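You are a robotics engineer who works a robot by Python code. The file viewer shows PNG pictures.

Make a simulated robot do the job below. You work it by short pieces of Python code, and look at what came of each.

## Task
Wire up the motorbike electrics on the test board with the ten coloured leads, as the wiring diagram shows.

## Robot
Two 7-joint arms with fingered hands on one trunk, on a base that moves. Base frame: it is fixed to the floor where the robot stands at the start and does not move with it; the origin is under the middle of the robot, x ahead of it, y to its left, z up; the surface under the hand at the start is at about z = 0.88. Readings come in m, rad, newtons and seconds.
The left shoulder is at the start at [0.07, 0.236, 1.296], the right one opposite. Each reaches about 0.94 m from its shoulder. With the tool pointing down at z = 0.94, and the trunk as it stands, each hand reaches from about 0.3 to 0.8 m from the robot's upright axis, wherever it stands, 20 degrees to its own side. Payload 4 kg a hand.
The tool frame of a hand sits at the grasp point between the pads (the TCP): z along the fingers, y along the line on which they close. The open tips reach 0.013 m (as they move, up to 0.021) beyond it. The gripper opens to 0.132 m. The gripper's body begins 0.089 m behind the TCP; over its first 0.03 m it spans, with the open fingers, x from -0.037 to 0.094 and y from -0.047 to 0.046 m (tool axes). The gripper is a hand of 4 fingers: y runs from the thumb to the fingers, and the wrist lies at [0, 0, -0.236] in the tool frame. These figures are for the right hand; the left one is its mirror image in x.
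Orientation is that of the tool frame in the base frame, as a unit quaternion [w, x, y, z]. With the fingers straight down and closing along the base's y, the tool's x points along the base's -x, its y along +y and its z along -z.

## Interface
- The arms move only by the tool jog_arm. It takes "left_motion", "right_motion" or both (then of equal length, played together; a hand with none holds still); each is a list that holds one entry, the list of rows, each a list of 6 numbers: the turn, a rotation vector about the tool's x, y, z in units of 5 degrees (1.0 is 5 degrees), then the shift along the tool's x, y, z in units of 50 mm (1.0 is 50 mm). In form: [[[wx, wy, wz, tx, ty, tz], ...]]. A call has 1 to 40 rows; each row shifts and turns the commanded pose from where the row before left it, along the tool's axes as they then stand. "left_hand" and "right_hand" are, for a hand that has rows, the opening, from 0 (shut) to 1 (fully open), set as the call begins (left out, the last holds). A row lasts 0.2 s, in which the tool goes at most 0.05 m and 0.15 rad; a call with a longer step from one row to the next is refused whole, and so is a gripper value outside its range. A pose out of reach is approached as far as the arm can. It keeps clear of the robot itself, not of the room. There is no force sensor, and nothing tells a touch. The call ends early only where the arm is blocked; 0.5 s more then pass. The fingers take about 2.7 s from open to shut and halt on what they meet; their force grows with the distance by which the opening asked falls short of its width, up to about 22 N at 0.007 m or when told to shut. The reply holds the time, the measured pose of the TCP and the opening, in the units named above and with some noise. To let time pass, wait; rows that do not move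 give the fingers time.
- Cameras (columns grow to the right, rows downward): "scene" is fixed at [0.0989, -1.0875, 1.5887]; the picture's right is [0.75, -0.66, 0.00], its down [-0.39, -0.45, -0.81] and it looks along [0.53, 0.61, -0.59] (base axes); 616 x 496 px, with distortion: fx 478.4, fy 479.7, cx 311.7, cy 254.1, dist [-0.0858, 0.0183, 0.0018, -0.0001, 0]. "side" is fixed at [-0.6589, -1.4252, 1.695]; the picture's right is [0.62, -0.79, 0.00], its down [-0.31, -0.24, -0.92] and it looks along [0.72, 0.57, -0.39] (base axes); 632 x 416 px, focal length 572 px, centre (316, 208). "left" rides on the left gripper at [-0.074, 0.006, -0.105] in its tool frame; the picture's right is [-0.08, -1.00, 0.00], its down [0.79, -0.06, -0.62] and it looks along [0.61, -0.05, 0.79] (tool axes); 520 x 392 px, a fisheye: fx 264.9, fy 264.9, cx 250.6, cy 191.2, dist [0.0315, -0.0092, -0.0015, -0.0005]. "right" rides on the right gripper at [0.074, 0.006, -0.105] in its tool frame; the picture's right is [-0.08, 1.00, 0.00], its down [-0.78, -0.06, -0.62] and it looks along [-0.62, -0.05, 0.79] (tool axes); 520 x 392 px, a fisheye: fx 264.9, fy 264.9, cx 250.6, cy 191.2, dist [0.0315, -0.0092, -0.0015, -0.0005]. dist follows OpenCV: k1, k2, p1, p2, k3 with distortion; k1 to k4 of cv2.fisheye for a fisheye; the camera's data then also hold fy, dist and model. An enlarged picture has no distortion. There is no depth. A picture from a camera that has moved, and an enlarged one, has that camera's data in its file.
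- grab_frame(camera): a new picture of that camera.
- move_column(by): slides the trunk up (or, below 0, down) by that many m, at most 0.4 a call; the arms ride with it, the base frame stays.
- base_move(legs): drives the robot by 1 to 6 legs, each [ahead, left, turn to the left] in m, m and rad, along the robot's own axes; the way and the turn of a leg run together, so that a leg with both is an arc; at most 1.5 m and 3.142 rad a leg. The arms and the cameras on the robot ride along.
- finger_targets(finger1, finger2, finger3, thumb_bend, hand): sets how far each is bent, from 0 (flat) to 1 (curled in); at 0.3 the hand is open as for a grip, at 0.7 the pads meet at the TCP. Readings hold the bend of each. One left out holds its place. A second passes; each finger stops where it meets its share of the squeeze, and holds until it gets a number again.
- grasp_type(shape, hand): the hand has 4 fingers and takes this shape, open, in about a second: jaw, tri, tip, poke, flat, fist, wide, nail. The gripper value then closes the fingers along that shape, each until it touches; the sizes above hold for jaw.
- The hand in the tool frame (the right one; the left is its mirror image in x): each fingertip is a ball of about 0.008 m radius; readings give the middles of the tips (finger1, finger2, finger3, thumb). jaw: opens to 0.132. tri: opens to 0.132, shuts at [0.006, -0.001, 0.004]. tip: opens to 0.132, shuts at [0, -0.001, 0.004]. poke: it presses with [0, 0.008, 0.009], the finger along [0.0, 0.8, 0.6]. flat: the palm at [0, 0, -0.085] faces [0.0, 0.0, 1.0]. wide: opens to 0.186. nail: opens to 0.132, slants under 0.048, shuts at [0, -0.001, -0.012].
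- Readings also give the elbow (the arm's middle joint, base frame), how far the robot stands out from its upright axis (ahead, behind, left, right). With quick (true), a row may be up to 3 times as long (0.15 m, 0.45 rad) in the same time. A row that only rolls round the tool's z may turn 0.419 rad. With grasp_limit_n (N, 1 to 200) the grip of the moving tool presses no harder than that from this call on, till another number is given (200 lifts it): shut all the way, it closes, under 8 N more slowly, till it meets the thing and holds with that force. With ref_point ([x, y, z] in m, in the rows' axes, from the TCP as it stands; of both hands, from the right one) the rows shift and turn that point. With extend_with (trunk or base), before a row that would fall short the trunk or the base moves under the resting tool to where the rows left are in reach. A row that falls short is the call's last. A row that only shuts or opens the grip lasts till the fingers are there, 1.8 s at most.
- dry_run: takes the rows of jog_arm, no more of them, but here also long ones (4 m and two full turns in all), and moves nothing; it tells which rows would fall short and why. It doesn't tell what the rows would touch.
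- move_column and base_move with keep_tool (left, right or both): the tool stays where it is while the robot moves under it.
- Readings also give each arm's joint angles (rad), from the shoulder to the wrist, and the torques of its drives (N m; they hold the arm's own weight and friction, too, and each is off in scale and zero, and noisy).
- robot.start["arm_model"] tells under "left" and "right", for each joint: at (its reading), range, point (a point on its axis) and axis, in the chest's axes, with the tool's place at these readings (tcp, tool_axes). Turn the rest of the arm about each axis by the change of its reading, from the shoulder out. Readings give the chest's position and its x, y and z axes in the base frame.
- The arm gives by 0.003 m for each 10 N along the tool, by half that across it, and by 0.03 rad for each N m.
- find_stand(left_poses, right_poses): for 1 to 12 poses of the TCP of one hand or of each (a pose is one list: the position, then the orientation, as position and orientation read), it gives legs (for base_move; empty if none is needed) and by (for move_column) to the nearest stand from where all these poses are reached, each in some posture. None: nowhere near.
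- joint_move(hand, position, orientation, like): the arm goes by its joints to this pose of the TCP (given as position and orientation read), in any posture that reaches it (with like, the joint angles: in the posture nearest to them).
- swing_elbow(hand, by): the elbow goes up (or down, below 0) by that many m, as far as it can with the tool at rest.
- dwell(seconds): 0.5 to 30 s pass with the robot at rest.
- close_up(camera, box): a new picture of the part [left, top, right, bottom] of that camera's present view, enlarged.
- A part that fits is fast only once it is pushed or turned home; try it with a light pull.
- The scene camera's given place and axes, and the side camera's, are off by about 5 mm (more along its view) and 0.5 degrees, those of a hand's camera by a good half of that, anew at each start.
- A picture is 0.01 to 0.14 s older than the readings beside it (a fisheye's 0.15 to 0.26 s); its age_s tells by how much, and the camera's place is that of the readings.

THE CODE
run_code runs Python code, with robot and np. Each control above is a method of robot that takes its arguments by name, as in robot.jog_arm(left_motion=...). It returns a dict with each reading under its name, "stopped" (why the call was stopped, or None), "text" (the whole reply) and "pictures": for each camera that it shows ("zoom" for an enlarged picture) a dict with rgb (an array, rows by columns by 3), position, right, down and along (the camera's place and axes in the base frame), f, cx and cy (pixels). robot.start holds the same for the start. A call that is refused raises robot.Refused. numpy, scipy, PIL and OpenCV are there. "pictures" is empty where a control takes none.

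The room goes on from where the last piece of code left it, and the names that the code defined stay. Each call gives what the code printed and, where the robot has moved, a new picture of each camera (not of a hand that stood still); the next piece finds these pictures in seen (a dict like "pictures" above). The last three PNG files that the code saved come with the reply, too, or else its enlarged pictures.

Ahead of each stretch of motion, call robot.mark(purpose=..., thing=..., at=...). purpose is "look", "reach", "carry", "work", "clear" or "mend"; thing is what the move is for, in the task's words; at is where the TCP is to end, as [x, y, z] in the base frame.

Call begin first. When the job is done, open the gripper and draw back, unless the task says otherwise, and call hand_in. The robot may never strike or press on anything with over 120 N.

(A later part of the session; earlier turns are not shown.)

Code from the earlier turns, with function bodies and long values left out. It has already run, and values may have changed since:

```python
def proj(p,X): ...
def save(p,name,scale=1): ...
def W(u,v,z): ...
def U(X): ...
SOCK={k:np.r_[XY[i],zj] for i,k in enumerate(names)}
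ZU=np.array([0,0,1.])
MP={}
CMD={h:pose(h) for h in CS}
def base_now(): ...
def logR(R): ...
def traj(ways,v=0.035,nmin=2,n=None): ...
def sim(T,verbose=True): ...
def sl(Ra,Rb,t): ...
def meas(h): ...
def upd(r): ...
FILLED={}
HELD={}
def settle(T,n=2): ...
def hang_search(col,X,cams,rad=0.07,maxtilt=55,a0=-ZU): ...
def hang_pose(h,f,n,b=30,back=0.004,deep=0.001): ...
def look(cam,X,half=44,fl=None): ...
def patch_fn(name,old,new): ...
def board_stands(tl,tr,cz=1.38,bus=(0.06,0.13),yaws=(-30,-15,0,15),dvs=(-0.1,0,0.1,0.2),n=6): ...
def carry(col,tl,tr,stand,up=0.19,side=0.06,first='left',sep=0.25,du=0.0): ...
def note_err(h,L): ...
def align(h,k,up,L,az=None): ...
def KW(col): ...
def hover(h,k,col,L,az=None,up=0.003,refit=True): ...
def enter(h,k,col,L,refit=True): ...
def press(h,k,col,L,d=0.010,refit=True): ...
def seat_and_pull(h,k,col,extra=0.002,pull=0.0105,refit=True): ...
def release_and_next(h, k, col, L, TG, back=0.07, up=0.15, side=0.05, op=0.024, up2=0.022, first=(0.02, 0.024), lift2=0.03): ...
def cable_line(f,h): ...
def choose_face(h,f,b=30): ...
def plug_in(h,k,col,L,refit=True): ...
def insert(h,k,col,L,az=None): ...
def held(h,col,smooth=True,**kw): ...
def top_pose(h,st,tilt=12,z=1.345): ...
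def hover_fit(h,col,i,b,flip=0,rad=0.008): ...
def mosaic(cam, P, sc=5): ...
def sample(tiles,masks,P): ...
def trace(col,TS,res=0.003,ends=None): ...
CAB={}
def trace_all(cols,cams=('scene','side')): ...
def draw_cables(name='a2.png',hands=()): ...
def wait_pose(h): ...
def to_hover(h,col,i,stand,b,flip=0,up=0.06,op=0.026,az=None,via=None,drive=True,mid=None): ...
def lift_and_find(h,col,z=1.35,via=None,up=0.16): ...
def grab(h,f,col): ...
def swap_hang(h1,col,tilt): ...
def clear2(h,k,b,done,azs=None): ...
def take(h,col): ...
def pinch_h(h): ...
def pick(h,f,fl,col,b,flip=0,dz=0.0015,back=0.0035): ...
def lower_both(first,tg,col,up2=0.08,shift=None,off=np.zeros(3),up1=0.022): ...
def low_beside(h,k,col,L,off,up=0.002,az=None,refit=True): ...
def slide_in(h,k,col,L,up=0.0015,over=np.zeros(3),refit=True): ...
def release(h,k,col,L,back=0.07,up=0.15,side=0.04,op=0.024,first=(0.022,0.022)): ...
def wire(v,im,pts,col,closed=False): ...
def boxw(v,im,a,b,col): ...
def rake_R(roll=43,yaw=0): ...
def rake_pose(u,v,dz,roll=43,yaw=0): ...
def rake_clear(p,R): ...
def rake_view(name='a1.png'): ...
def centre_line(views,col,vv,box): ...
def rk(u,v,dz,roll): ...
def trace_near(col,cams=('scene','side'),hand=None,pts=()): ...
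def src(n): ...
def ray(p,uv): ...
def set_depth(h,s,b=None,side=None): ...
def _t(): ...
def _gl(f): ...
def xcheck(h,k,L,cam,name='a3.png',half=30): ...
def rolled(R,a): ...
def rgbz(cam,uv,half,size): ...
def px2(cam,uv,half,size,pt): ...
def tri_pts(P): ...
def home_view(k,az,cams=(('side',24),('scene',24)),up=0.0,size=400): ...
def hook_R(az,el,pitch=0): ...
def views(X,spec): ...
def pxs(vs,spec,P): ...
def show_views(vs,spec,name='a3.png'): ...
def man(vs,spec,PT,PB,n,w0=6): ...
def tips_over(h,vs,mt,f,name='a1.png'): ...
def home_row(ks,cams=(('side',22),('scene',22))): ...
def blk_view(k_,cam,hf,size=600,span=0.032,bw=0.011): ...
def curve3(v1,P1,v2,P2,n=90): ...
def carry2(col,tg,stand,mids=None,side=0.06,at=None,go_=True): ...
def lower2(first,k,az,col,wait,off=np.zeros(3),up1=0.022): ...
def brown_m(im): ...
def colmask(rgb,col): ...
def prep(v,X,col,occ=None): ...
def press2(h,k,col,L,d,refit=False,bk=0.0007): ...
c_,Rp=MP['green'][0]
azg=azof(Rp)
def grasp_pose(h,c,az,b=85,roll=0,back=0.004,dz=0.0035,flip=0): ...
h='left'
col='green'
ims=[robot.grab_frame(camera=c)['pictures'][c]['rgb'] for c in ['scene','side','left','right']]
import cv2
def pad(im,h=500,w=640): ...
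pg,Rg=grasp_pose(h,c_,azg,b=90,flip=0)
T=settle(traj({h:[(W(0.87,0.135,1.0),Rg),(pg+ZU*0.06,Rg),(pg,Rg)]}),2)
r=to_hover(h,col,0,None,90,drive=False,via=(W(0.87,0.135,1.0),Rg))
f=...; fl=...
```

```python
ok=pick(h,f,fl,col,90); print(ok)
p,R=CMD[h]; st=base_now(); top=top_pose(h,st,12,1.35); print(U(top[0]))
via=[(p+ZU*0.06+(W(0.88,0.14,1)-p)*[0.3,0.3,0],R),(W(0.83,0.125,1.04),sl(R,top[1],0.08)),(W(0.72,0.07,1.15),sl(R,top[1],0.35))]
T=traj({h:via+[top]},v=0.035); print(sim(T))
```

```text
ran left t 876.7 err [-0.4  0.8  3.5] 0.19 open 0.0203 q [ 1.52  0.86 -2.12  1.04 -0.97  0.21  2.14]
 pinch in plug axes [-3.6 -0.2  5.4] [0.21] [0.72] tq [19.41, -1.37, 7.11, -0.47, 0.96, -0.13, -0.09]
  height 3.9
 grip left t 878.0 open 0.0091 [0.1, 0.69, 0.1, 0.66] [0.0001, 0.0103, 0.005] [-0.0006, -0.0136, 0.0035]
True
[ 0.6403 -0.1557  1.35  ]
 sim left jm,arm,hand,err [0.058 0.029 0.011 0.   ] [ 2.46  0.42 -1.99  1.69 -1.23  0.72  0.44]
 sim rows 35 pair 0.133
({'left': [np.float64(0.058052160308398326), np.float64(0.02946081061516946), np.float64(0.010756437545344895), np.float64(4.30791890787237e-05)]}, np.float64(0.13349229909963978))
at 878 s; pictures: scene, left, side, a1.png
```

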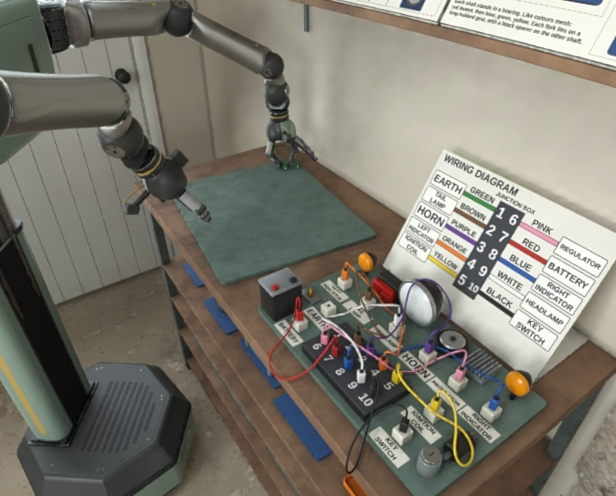

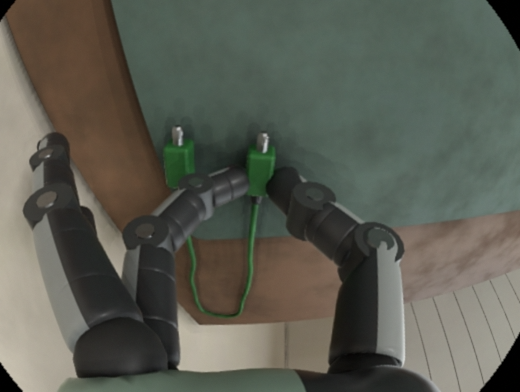

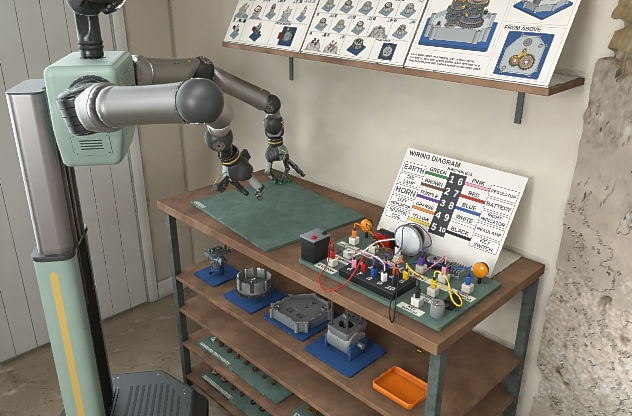

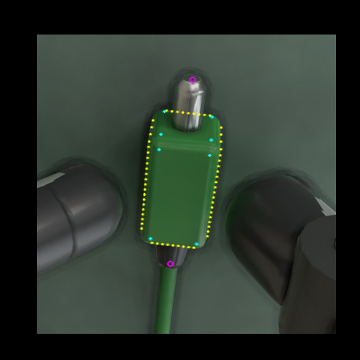

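```python
def pathclr(via):
    T=traj({h:via+[top]},v=0.035); rep,pair=sim(T,False); return np.round(rep[h],3),round(pair,3),len(T[h])
for v in ([(W(0.92,0.147,0.95),R),(W(0.80,0.115,1.02),sl(R,top[1],0.08)),(W(0.70,0.04,1.14),sl(R,top[1],0.4))],
          [(W(0.92,0.147,0.95),R),(W(0.80,0.10,1.02),sl(R,top[1],0.15)),(W(0.69,-0.01,1.15),sl(R,top[1],0.55))],
          [(W(0.92,0.147,0.95),R),(W(0.79,0.08,1.02),sl(R,top[1],0.25)),(W(0.68,-0.04,1.17),sl(R,top[1],0.7))],
          [(W(0.92,0.147,0.95),R),(W(0.79,0.08,1.00),sl(R,top[1],0.05)),(W(0.68,-0.04,1.13),sl(R,top[1],0.5))]):
    print(pathclr(v))
```

```text
(array([0.098, 0.057, 0.011, 0.   ]), np.float64(0.133), 35)
(array([0.134, 0.059, 0.011, 0.   ]), np.float64(0.126), 33)
(array([0.159, 0.064, 0.011, 0.   ]), np.float64(0.118), 32)
(array([0.149, 0.069, 0.01 , 0.   ]), np.float64(0.106), 37)
at 878 s; pictures: none, as the robot has not moved
```

```python
via=[(W(0.92,0.147,0.95),R),(W(0.80,0.10,1.02),sl(R,top[1],0.15)),(W(0.69,-0.01,1.15),sl(R,top[1],0.55))]
f=lift_and_find(h,col,z=1.35,via=via)
```

```text
sim left jm,arm,hand,err [0.134 0.059 0.011 0.   ] [ 2.46  0.42 -1.99  1.69 -1.23  0.71  0.44]
 sim rows 33 pair 0.126
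 dry: every row is in reach
 ran left t 885.9 err [ 0.8  0.1 -0.4] 0.26 open 0.0091 q [ 2.46  0.43 -1.98  1.7  -1.24  0.71  0.44]
left 889.1 0.0091 tip [0.25, 0.69, 0.26, 0.66] [[-0.0229, 0.0785, 0.0035], [0.0001, 0.0103, 0.005], [0.0232, 0.0776, 0.0031], [-0.0006, -0.0136, 0.0035]]
 cands [(215, 6, 13), (217, 7, 2), (250, 7, 4), (272, 7, 5)]
 hang [ 0.6312 -0.2275  0.9685] ['scene', 'side', 'left', 'right'] [0.97, 0.48, 0.69, 1.34] tilt 5.8 toward -145 n az 13.1
at 891 s; pictures: scene, left, side, a1.png
```

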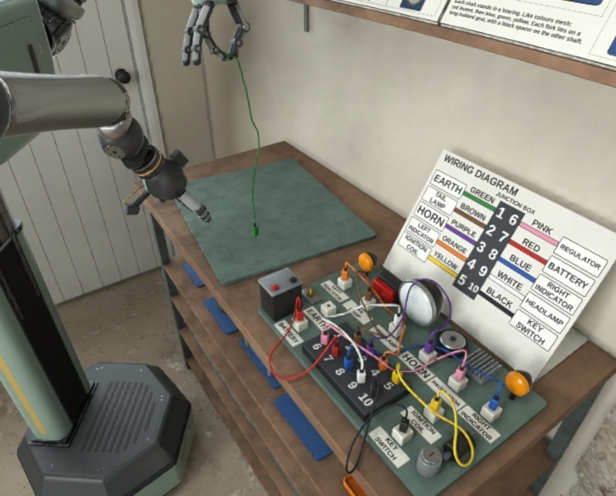

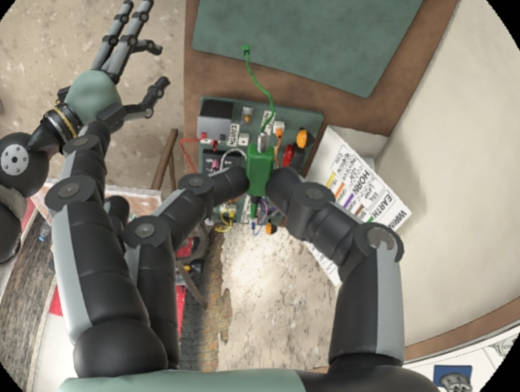

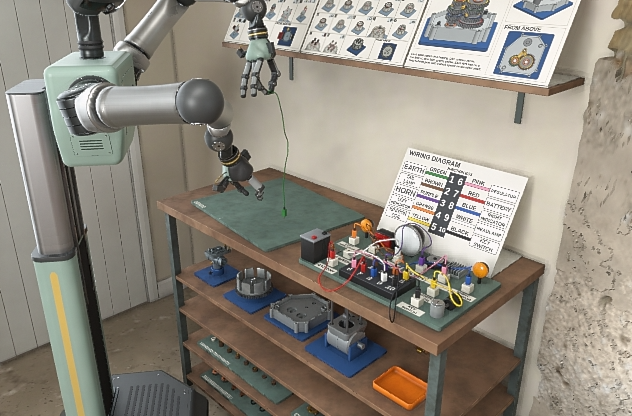

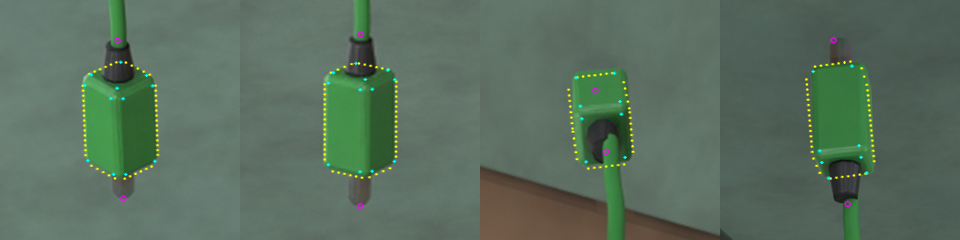

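```python
f1=hang_search(col,f['c'],['scene','side','left','right'],rad=0.016); d=np.linalg.norm(f1['c']-f['c']); print(d)
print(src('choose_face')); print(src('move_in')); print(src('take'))
if d<0.003:
    ok=grab('right',f1,col); print(ok)
```

```text
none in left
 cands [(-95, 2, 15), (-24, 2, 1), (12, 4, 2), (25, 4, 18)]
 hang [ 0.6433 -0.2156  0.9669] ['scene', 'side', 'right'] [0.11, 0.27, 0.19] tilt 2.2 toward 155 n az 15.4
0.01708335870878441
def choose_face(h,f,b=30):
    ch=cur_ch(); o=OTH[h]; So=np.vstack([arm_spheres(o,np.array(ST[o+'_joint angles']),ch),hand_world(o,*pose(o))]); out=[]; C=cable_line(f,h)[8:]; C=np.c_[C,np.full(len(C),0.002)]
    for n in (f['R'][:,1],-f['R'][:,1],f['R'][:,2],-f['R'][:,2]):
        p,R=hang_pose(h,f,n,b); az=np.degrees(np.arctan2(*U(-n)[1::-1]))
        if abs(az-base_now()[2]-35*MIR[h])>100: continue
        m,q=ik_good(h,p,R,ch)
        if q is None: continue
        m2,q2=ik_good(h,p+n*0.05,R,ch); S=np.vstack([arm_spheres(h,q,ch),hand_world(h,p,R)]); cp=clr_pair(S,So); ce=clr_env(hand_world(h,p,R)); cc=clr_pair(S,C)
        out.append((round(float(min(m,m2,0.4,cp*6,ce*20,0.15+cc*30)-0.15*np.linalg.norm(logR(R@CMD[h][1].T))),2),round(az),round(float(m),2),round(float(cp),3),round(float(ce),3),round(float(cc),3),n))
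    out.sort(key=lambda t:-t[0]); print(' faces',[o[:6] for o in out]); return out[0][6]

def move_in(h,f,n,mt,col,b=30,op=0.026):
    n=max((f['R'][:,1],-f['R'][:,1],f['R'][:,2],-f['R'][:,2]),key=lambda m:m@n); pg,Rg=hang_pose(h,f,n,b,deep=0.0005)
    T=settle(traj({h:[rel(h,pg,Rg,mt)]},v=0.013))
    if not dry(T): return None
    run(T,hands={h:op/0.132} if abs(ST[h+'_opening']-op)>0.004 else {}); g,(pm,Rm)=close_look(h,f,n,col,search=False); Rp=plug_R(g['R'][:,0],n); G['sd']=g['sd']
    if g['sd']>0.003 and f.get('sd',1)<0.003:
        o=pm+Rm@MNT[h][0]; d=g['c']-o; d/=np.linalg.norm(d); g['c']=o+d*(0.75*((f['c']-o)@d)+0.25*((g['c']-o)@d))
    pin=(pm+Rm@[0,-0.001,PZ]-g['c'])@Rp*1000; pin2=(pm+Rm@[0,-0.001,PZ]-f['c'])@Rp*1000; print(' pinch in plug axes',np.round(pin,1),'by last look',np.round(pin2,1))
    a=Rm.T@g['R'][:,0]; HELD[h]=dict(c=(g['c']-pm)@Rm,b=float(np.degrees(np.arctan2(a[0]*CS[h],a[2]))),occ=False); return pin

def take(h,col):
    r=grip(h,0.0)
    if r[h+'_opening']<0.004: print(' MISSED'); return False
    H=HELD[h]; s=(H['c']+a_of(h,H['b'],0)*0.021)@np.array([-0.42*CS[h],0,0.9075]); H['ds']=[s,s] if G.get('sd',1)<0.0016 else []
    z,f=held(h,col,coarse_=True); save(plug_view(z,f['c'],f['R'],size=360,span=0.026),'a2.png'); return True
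at 893 s; pictures: a1.png
```

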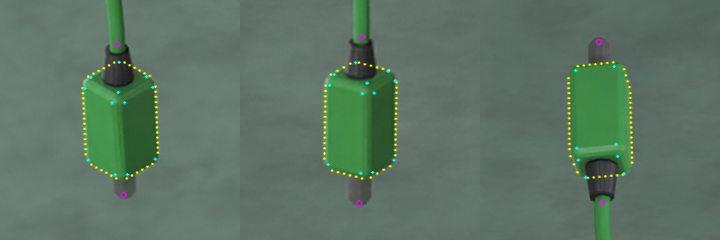

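```python
upd(robot.dwell(seconds=4))
f=hang_search(col,f1['c'],['scene','side','right'],rad=0.025)
f1=hang_search(col,f['c'],['scene','side','right'],rad=0.02); d=np.linalg.norm(f1['c']-f['c']); print(d)
```

```text
cands [(-101, 2, 15), (-64, 2, 13), (-12, 3, 16), (9, 4, 0)]
 hang [ 0.6434 -0.2153  0.9668] ['scene', 'side', 'right'] [0.09, 0.19, 0.11] tilt 1.9 toward 146 n az 14.7
 cands [(-98, 2, 14), (-79, 2, 16), (-34, 3, 16), (7, 4, 2)]
 hang [ 0.6434 -0.2153  0.9668] ['scene', 'side', 'right'] [0.16, 0.23, 0.1] tilt 1.8 toward 148 n az 13.6
5.7249371612118444e-05
at 897 s; pictures: scene, side, a1.png
```

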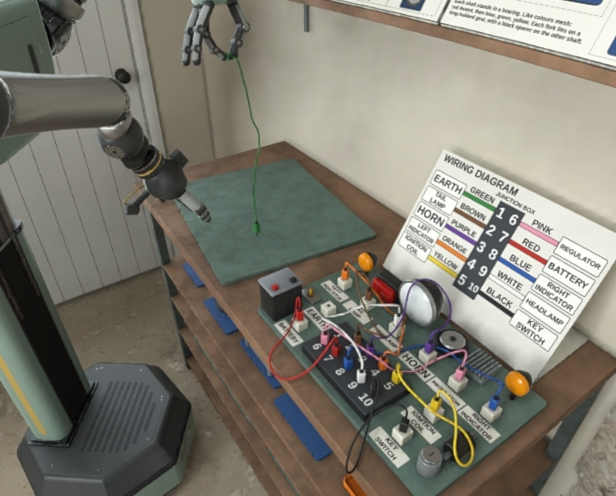

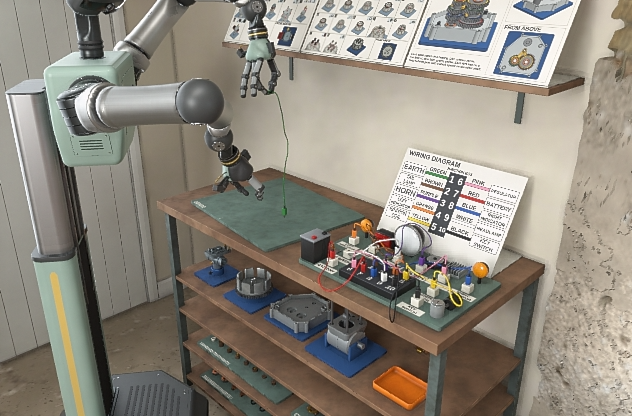

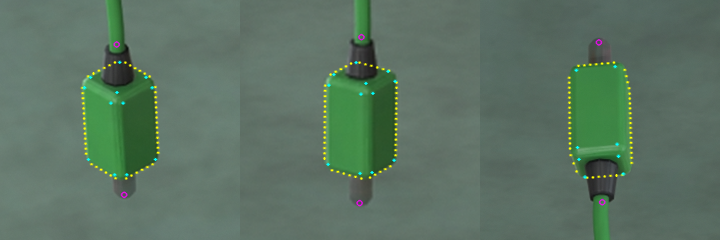

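```python
ok=grab('right',f1,col); print(ok)
```

```text
faces [(0.21, 14, 0.57, 0.102, 0.079, 0.002), (-0.27, -76, 0.08, 0.114, 0.078, -0.007)]
 sim right jm,arm,hand,err [0.261 0.204 0.084 0.   ] [ 1.29  0.53 -1.6   1.81 -0.94 -0.42  0.23]
 sim rows 8 pair 0.117
 dry: every row is in reach
 ran right t 899.7 err [ 1.  -0.3 -2.2] 0.27 open 0.0346 q [ 1.6   0.46 -2.02  1.86 -0.67 -0.31  0.41]
  scene partly hidden 0.6
 hang [ 0.6453 -0.2141  0.9666] ['right', 'left'] [177.7 179.8] tilt 2.2 toward 130 n az 12.1
 depth 179.4 sd 1.2
 dry: every row is in reach
 ran right t 901.4 err [-0.9 -0.3 -0.4] 0.43 open 0.0263 q [ 1.6   0.36 -2.01  1.72 -0.67 -0.25  0.45]
  scene partly hidden 0.29
 hang [ 0.6457 -0.2121  0.9674] ['right', 'side', 'left'] [140.9 143.8 142.4] tilt 2.3 toward 129 n az 12.6
 depth 142.5 sd 1.1
 pinch in plug axes [-4.9  0.6  1. ] by last look [-5.6 -1.2  0.2]
 grip right t 902.8 open 0.0105 [0.06, 0.69, 0.05, 0.66] [-0.0005, 0.0102, 0.0033] [0.0001, -0.0137, 0.0026]
 held right b 30.7 side -1.9 pinch [-5.  -0.6  1.7] tip [11.8 -2.5 27.7] dd 0.6 q [3.3, 5.0, 2.1] 0.7 1.4
True
at 903 s; pictures: scene, right, side, a1.png, a2.png
```

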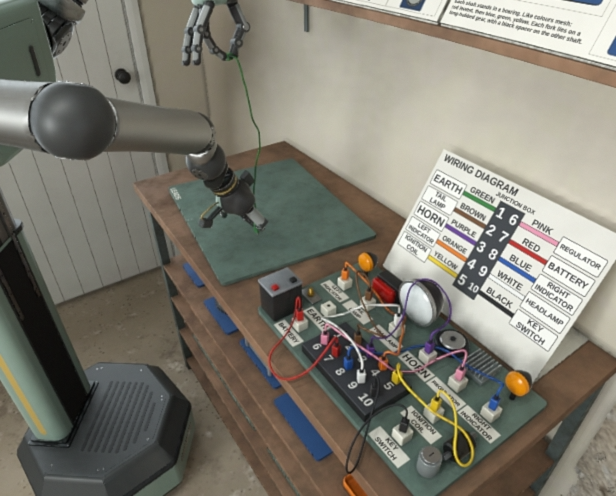

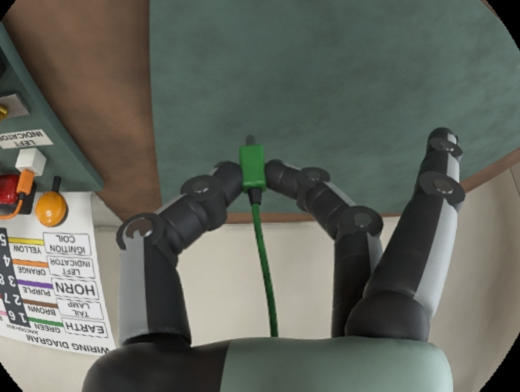

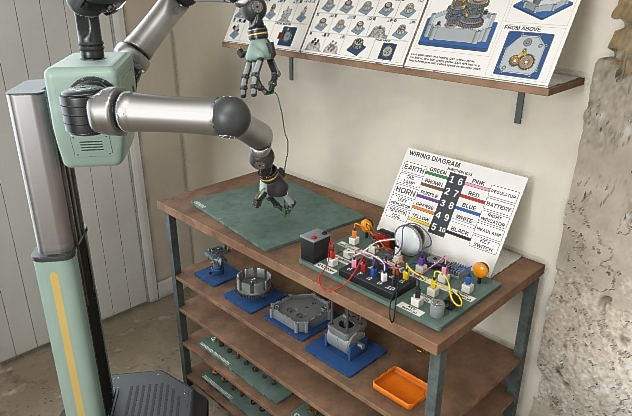

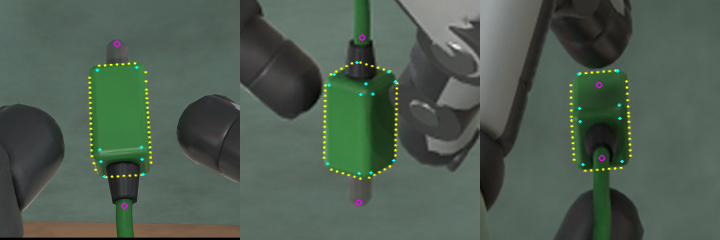

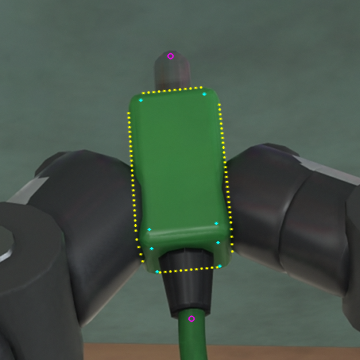

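```python
fA=swap_hang('left',col,55)
```

```text
sim right jm,arm,hand,err [0.257 0.204 0.086 0.   ] [ 2.39  0.39 -1.95  1.71 -1.2   0.65  0.5 ]
 sim left jm,arm,hand,err [0.242 0.095 0.111 0.   ] [ 0.96  0.73 -1.42  1.95 -0.39 -0.44 -0.34]
 sim rows 17 pair 0.053
 span 0.367 0.378
 dry: every row is in reach
 ran right t 907.0 err [ 0.7 -2.1 -0.9] 0.29 open 0.0104 q [ 2.38  0.4  -1.94  1.73 -1.21  0.64  0.5 ]
 ran left t 907.0 err [0.3 0.3 0.1] 0.13 open 0.0091 q [ 1.5   0.64 -2.13  1.97 -0.   -0.41 -0.07]
 grip left t 908.9 open 0.0505 [0.01, 0.55, 0.01, 0.55] [-0.0003, 0.0328, 0.0052] [-0.0002, -0.0349, 0.0037]
 cands [(9, 17, 56), (14, 17, 56), (31, 17, 58), (61, 17, 56)]
 hang [ 0.5953 -0.2488  0.9752] ['scene', 'side', 'left', 'right'] [0.53, 0.32, 0.42, 0.69] tilt 17.2 toward 154 n az 55.6
at 914 s; pictures: scene, right, left, side, a1.png
```

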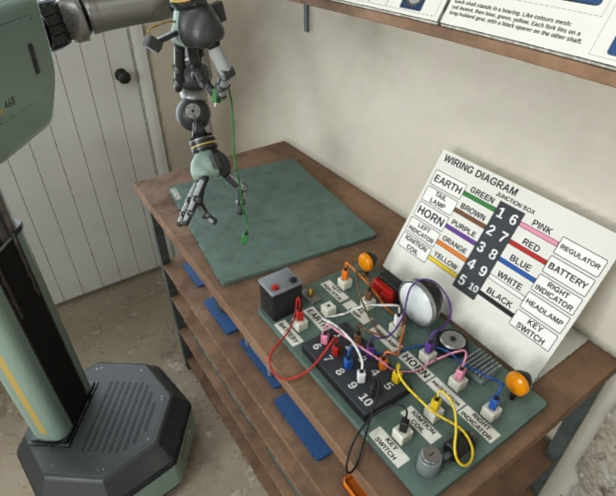

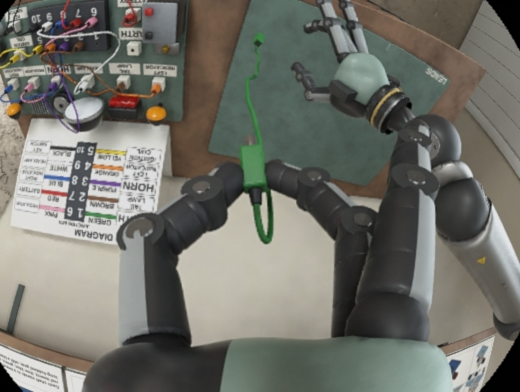

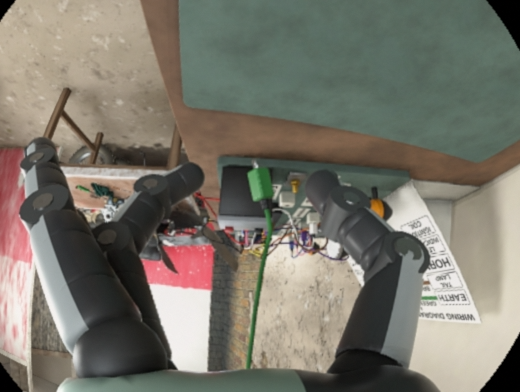

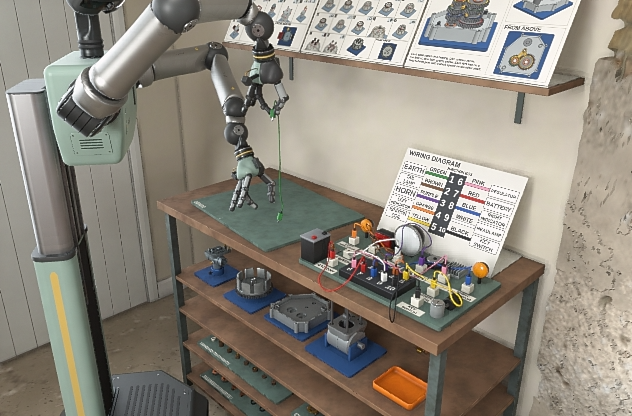

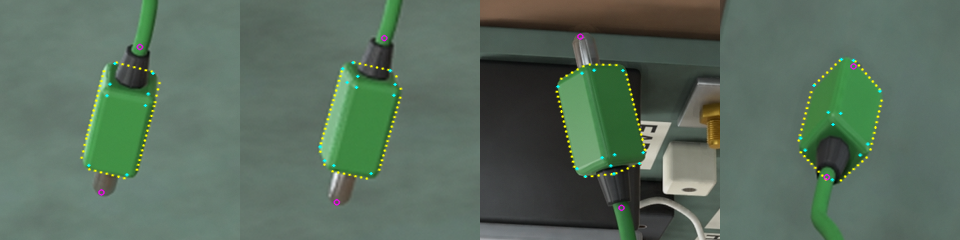

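```python
f1=hang_search(col,fA['c'],['scene','side','left','right'],rad=0.02); d=np.linalg.norm(f1['c']-fA['c']); print(d)
n=choose_face('left',f1); pg,Rg=hang_pose('left',f1,n,30); print(U(pg),U(CMD['left'][0]),np.degrees(np.linalg.norm(logR(Rg@CMD['left'][1].T))))
```

```text
cands [(18, 17, 56), (59, 18, 57), (65, 17, 57), (98, 18, 55)]
 hang [ 0.5953 -0.2488  0.9752] ['scene', 'side', 'left', 'right'] [0.5, 0.35, 0.44, 0.64] tilt 17.1 toward 153 n az 55.9
5.81542253066881e-05
 faces [(0.3, -124, 0.5, 0.13, 0.082, 0.02), (-0.28, -35, 0.28, -0.021, 0.042, -0.007)]
[ 0.5973 -0.2482  0.983 ] [ 0.5888 -0.1771  1.003 ] 37.999760724270985
at 914 s; pictures: a1.png
```

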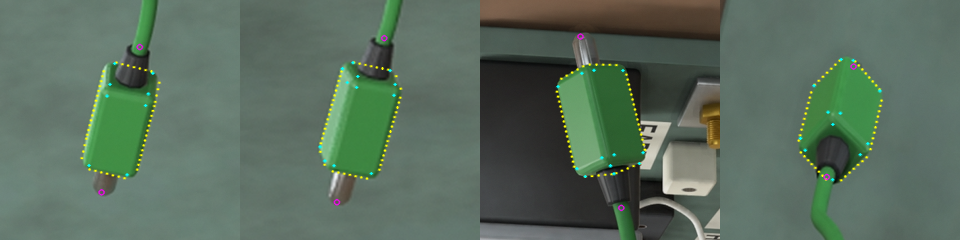

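```python
ok=grab('left',f1,col); print(ok)
```

```text
faces [(0.3, -124, 0.5, 0.13, 0.082, 0.02), (-0.28, -35, 0.28, -0.021, 0.042, -0.007)]
 sim left jm,arm,hand,err [0.441 0.087 0.084 0.   ] [ 1.42  0.43 -1.75  1.27 -1.02  0.51 -0.56]
 sim rows 11 pair 0.12
 dry: every row is in reach
 ran left t 916.4 err [-1.5 -1.6  0.7] 0.14 open 0.0363 q [ 1.66  0.39 -2.21  1.39 -0.54  0.66 -0.24]
 hang [ 0.5952 -0.2481  0.9746] ['left', 'scene', 'side', 'right'] [168.8 167.7 168.2 168.7] tilt 17.2 toward 153 n az 57.0
 depth 168.2 sd 0.8
 dry: every row is in reach
 ran left t 918.8 err [ 0.2 -0.1  0.8] 0.36 open 0.0245 q [ 1.64  0.32 -2.17  1.36 -0.55  0.63 -0.18]
 hang [ 0.5934 -0.2467  0.975 ] ['left', 'scene', 'side', 'right'] [133.7 133.2 134.1 133.8] tilt 17.2 toward 153 n az 56.9
 depth 133.6 sd 1.0
 pinch in plug axes [-4.   0.1  0.7] by last look [-3.6  2.3  0.9]
 grip left t 920.3 open 0.0082 [0.1, 0.69, 0.11, 0.67] [-0.0003, 0.0098, 0.0049] [-0.0006, -0.0136, 0.0021]
 held left b 30.8 side -2.3 pinch [-3.4 -0.2  0.6] tip [-11.9  -1.7  25.8] dd -0.4 q [3.3, 3.1, 3.3] 0.7 0.7
True
at 920 s; pictures: scene, left, side, a1.png, a2.png
```

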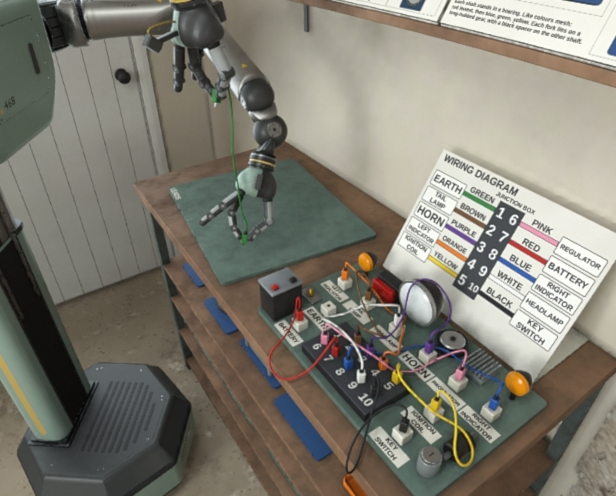

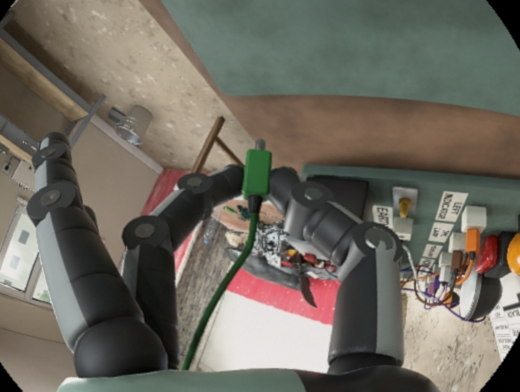

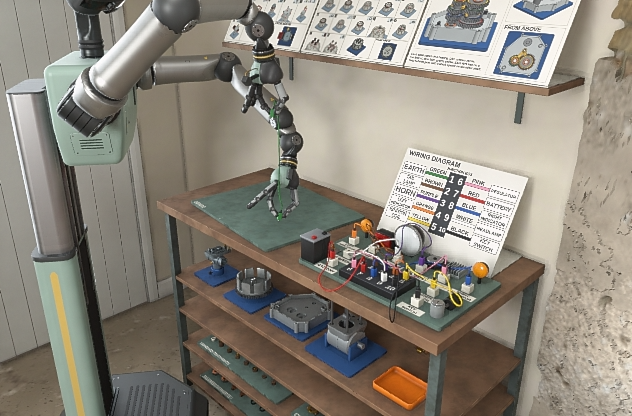

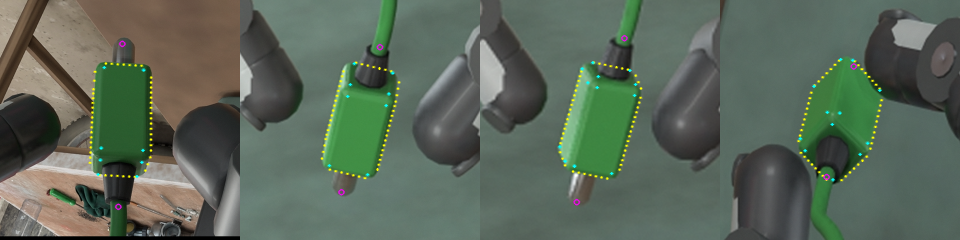

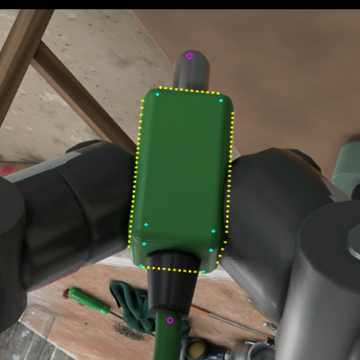

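```python
print(list(SOCK), FILLED)
for hh in ('left','right'):
    for k in ('1','EARTH'):
        kk=k if k in SOCK else int(k)
        clear2(hh,kk,HELD[hh]['b'],list(FILLED),azs=np.arange(-120,91,10) if hh=='left' else np.arange(-90,121,10))
k1='1' if '1' in SOCK else 1
Xm=(SOCK[k1]+SOCK['EARTH'])/2
ims=[]
for cam,hf in (('scene',55),('side',42),('right',50)):
    z=look(cam,Xm+ZU*0.01,hf); im=cv2.resize(z['rgb'],(640,640),interpolation=cv2.INTER_CUBIC); sc=640/z['rgb'].shape[1]
    for k in (k1,'EARTH'):
        u=proj(z,SOCK[k])*sc; cv2.circle(im,(int(u[0]),int(u[1])),10,(0,255,0),1)
    ims.append(im)
save(np.hstack(ims),'a1.png')
```

```text
['1', '2', '3', '4', '5', '6', '7', '8', '9', '10', 'LEFT', 'TAIL', 'HEAD', 'HORN', 'REG', 'RIGHT', 'IGN', 'KEY', 'EARTH', 'BATT'] {'8': 'blue', 'RIGHT': 'blue', 'LEFT': 'orange', '4': 'orange', '10': 'black', 'KEY': 'black', '7': 'red', 'BATT': 'red', '6': 'pink', 'REG': 'pink', 'HORN': 'purple', '3': 'purple', 'HEAD': 'white', '9': 'white', '5': 'yellow', 'IGN': 'yellow', 'TAIL': 'brown', '2': 'brown'}
left 1
  az   -120 -110 -100  -90  -80  -70  -60  -50  -40  -30  -20  -10    0   10   20   30   40   50   60   70   80   90
  stat   10   18   19    7   -2   -2   -2    5    8    8    8    8    8    8    8   11   19   19   19   10    8    9
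  plug   -7    4    9    5    1   -1    1    4    3    5   -4   -9   -4   -7   -8   -7   -3    2   -2   -1  -14   -5
  stub   -5    2    7    6   -2   -9  -10   -9   -8   -5   -5   -9   -6   -6  -12   -8   -5   -9  -11   -8   -7   -5
  view   17   17   18   18   17   17   17   17   17   16   10    2    1    7   12    6    8   13    8    3   -0   -2
  push   20   25   30   32   34   33   34   34   32   28   25   44   29   26   29   22   26   29   32   38   44   35
left EARTH
  az   -120 -110 -100  -90  -80  -70  -60  -50  -40  -30  -20  -10    0   10   20   30   40   50   60   70   80   90
  stat  -30  -35  -26  -18  -12   -8    1   -2   -2   -1    4    6   -1   -5  -11   -6    1   10   18   17    9   10
  plug   27   21   15   15   12    7    5   -2    2   -8   -8    0    1   -5    6   18   21   14    5    7    2   -5
  stub   20   15    4   -7   -2    4    1   -5   -4   -1   -6    2    8    1   12   13    9    1   -6   -7    1   -2
  view   21   22   22   22   20    5   -3   -8   -8   -3    9   12   11   16   21   21   20   20   21   22   23   23
  push  -39  -99  -99  -24  -28   -6  -13   11   20   25   45   46   22    2   25   -4   51   29   15   -1    2    4
right 1
  az    -90  -80  -70  -60  -50  -40  -30  -20  -10    0   10   20   30   40   50   60   70   80   90  100  110  120
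  stat   12    0   -2   -2    1   11   11   13   10    5    9    7   10   19   19   13   14   14   12    9    8    8
  plug    0  -12   -2    0    2    7    4    1   -3   -5   -7  -10   -7   -3    3    0   -1    1    6    6    1   -8
  stub    6   -5  -10  -10   -8   -0   -5   -5   -1   -1   -6  -12   -8   -5   -9  -11   -8   -1   -5   -5   -5   -9
  view   18   18   17   17   17   17   17   13    7    1    3   11    8    6   11   11    6    1   -2   -0    3    8
  push   34   35   35   34   34   32   28   25   19    7   13   24   22   26   29   31   32   34   34   33   31   24
right EARTH
  az    -90  -80  -70  -60  -50  -40  -30  -20  -10    0   10   20   30   40   50   60   70   80   90  100  110  120
  stat   -4    2    8   10    1   -2   -2   -4   -9  -18  -26  -34  -36  -32  -29  -29  -19   -3   14   12    8    8
  plug    0   -8   -8    6   -2    7   23   37   37   40   36   29   21   13    7    5    8   13   14   11    0   -8
  stub   -0   -6   -2    1   -6    8   14   15   17   21   15    7   -2   -5   -3   -5    1   -4   -5    6    2   -6
  view   22   22   13    1   -6  -11   -5    2   16   11   13   20   21   20   20   21   22   22   23   23   22   21
  push   23   26    1    8    4    0    3    3    3    2    0   -1   -4   -6   -9  -10   -1   -6  -10    1   12   28
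at 920 s; pictures: a1.png
```

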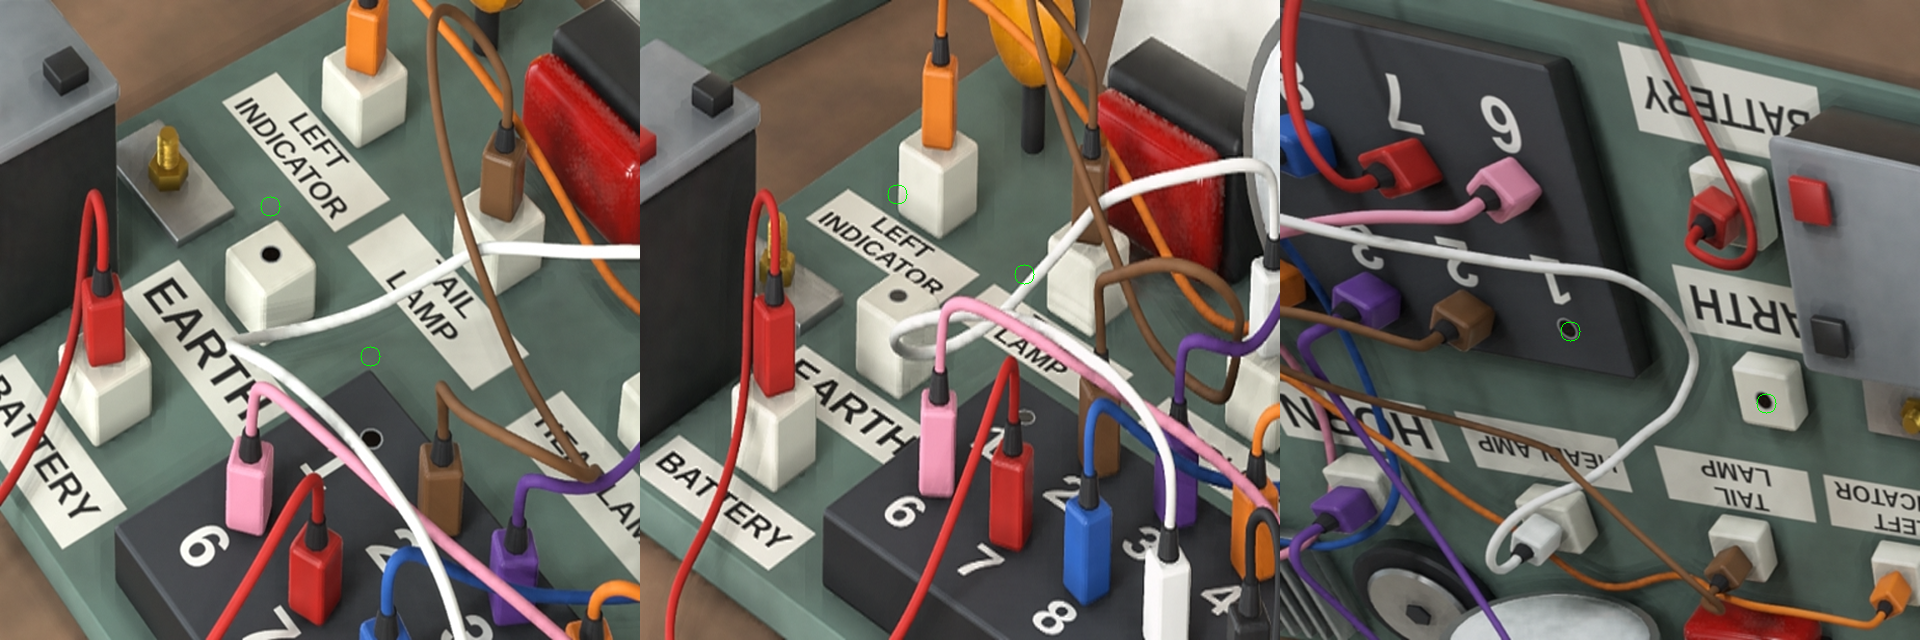

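```python
print({k:len(v) for k,v in CAB.items()})
ZV={cam:look(cam,Xm+ZU*0.02,hf) for cam,hf in (('scene',62),('side',48),('right',62))}
def ovl(z,paths,sc=1.0):
    im=z['rgb'].copy(); s=760/im.shape[1]; im=cv2.resize(im,None,fx=s,fy=s,interpolation=cv2.INTER_CUBIC)
    for P,c in paths:
        for X in P:
            u=(proj(z,X)+0.5)*s-0.5; cv2.circle(im,(int(u[0]),int(u[1])),2,c,-1)
    o=np.zeros((660,760,3),np.uint8); o[:min(660,im.shape[0])]=im[:660]; return o
paths=[([W(*x) for x in CAB[k]],(255,0,0) if k=='white' else (0,255,255)) for k in CAB]
save(np.hstack([ovl(z,paths) for z in ZV.values()]),'a1.png'); print([z['rgb'].shape for z in ZV.values()])
```

```text
{'blue': 147, 'orange': 150, 'red': 79, 'pink': 96, 'purple': 122, 'white': 90}
[(500, 616, 3), (416, 632, 3), (520, 520, 3)]
at 920 s; pictures: none, as the robot has not moved
```

View /tmp/a1.png

```text
The path /tmp/a1.png does not exist. Please provide a valid path.
```

```python
import os
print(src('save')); print(os.getcwd())
im=np.hstack([ovl(z,paths) for z in ZV.values()]); print(im.shape); save(im,'a2.png')
```

```text
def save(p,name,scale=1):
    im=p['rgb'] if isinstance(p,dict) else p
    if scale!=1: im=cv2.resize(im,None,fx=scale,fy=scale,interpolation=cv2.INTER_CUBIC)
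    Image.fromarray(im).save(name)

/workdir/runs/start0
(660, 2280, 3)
at 920 s; pictures: none, as the robot has not moved
```

```python
for i,z in enumerate(ZV.values()): save(ovl(z,paths),f'a{i+1}.png')
```

```text
at 920 s; pictures: a1.png, a2.png, a3.png
```

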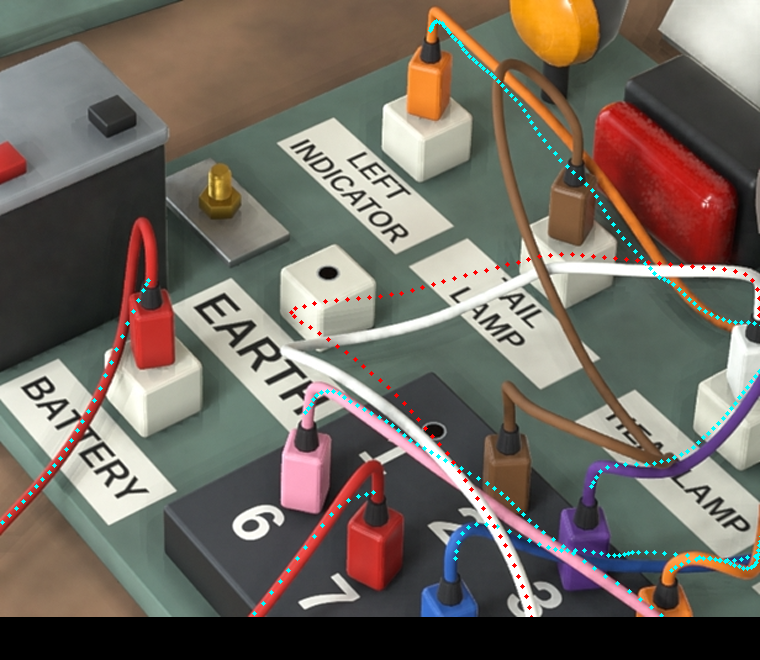

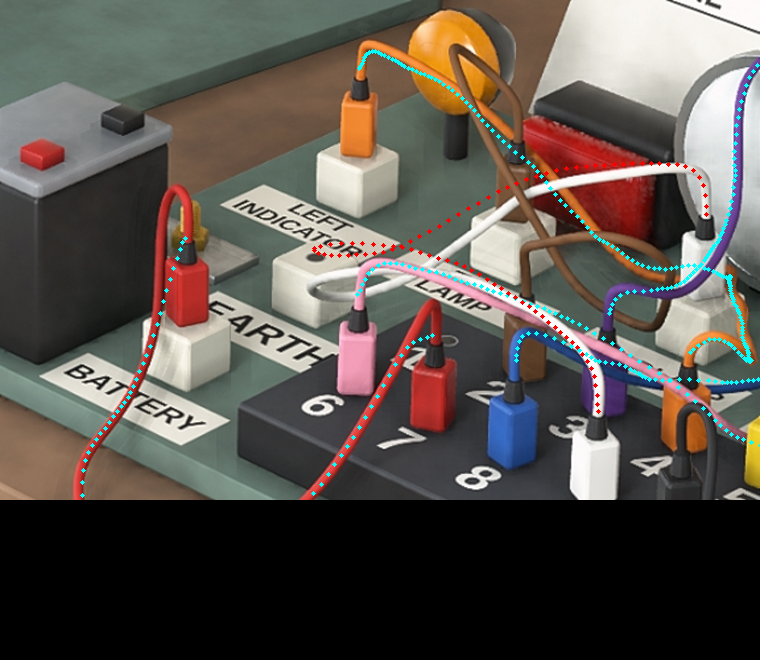

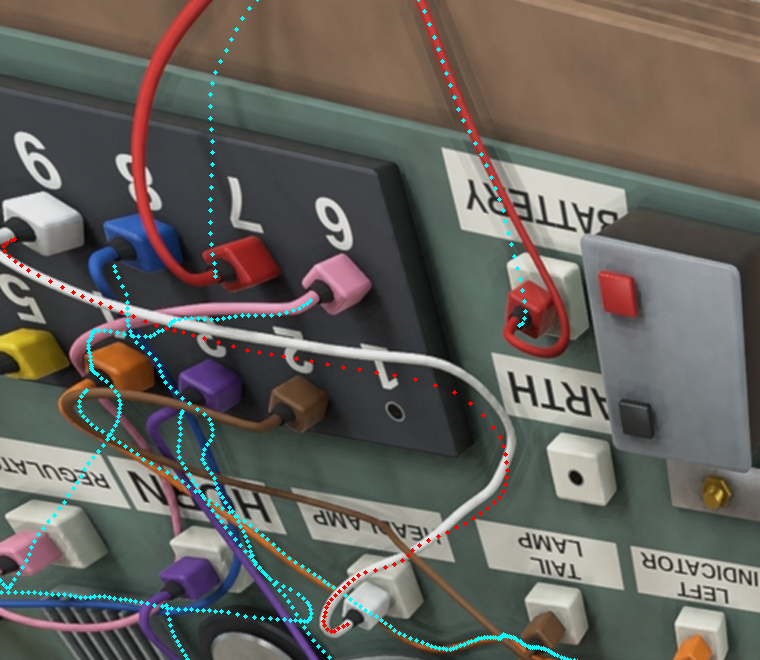

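```python
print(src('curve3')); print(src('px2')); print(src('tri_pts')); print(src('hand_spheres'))
for i,z in enumerate(ZV.values()): save(ovl(z,[]),f'a{i+1}.png')
```

```text
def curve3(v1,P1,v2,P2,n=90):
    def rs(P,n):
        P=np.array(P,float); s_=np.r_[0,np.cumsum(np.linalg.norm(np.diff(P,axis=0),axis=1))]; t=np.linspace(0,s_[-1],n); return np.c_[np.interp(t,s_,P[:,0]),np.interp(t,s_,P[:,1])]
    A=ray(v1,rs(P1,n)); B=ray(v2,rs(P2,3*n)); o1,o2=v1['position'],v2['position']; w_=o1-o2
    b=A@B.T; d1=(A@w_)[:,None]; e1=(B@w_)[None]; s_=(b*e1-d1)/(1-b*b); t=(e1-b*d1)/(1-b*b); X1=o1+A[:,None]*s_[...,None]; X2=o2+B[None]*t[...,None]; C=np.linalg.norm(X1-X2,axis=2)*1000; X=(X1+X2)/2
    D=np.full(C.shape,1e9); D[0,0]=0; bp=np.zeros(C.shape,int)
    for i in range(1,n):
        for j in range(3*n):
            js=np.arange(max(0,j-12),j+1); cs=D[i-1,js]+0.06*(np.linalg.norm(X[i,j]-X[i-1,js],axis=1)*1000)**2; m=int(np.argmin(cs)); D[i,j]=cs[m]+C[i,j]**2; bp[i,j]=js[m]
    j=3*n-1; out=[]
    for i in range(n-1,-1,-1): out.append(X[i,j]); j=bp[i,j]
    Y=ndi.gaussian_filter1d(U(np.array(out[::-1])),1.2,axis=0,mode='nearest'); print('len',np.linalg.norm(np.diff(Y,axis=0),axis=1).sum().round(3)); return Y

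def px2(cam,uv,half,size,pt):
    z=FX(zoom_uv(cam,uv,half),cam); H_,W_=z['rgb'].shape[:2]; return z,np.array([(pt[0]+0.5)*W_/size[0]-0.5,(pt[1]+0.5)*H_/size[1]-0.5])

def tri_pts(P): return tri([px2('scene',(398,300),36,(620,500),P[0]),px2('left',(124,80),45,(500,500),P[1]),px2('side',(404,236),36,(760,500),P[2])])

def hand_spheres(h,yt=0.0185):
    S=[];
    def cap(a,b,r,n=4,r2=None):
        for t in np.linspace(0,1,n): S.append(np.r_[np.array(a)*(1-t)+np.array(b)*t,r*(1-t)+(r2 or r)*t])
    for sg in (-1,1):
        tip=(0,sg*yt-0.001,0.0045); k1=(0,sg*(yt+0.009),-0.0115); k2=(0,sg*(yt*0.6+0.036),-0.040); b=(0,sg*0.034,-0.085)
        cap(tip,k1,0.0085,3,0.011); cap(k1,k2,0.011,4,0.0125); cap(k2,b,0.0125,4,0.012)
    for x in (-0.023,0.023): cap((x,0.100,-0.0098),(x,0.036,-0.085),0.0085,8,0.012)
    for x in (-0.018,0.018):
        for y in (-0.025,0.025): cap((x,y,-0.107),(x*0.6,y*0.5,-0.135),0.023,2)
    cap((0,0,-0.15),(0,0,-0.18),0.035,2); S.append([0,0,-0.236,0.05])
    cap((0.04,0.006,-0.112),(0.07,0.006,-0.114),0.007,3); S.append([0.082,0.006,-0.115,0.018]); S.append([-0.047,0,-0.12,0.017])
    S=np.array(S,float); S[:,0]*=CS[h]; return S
at 920 s; pictures: a1.png, a2.png, a3.png
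```

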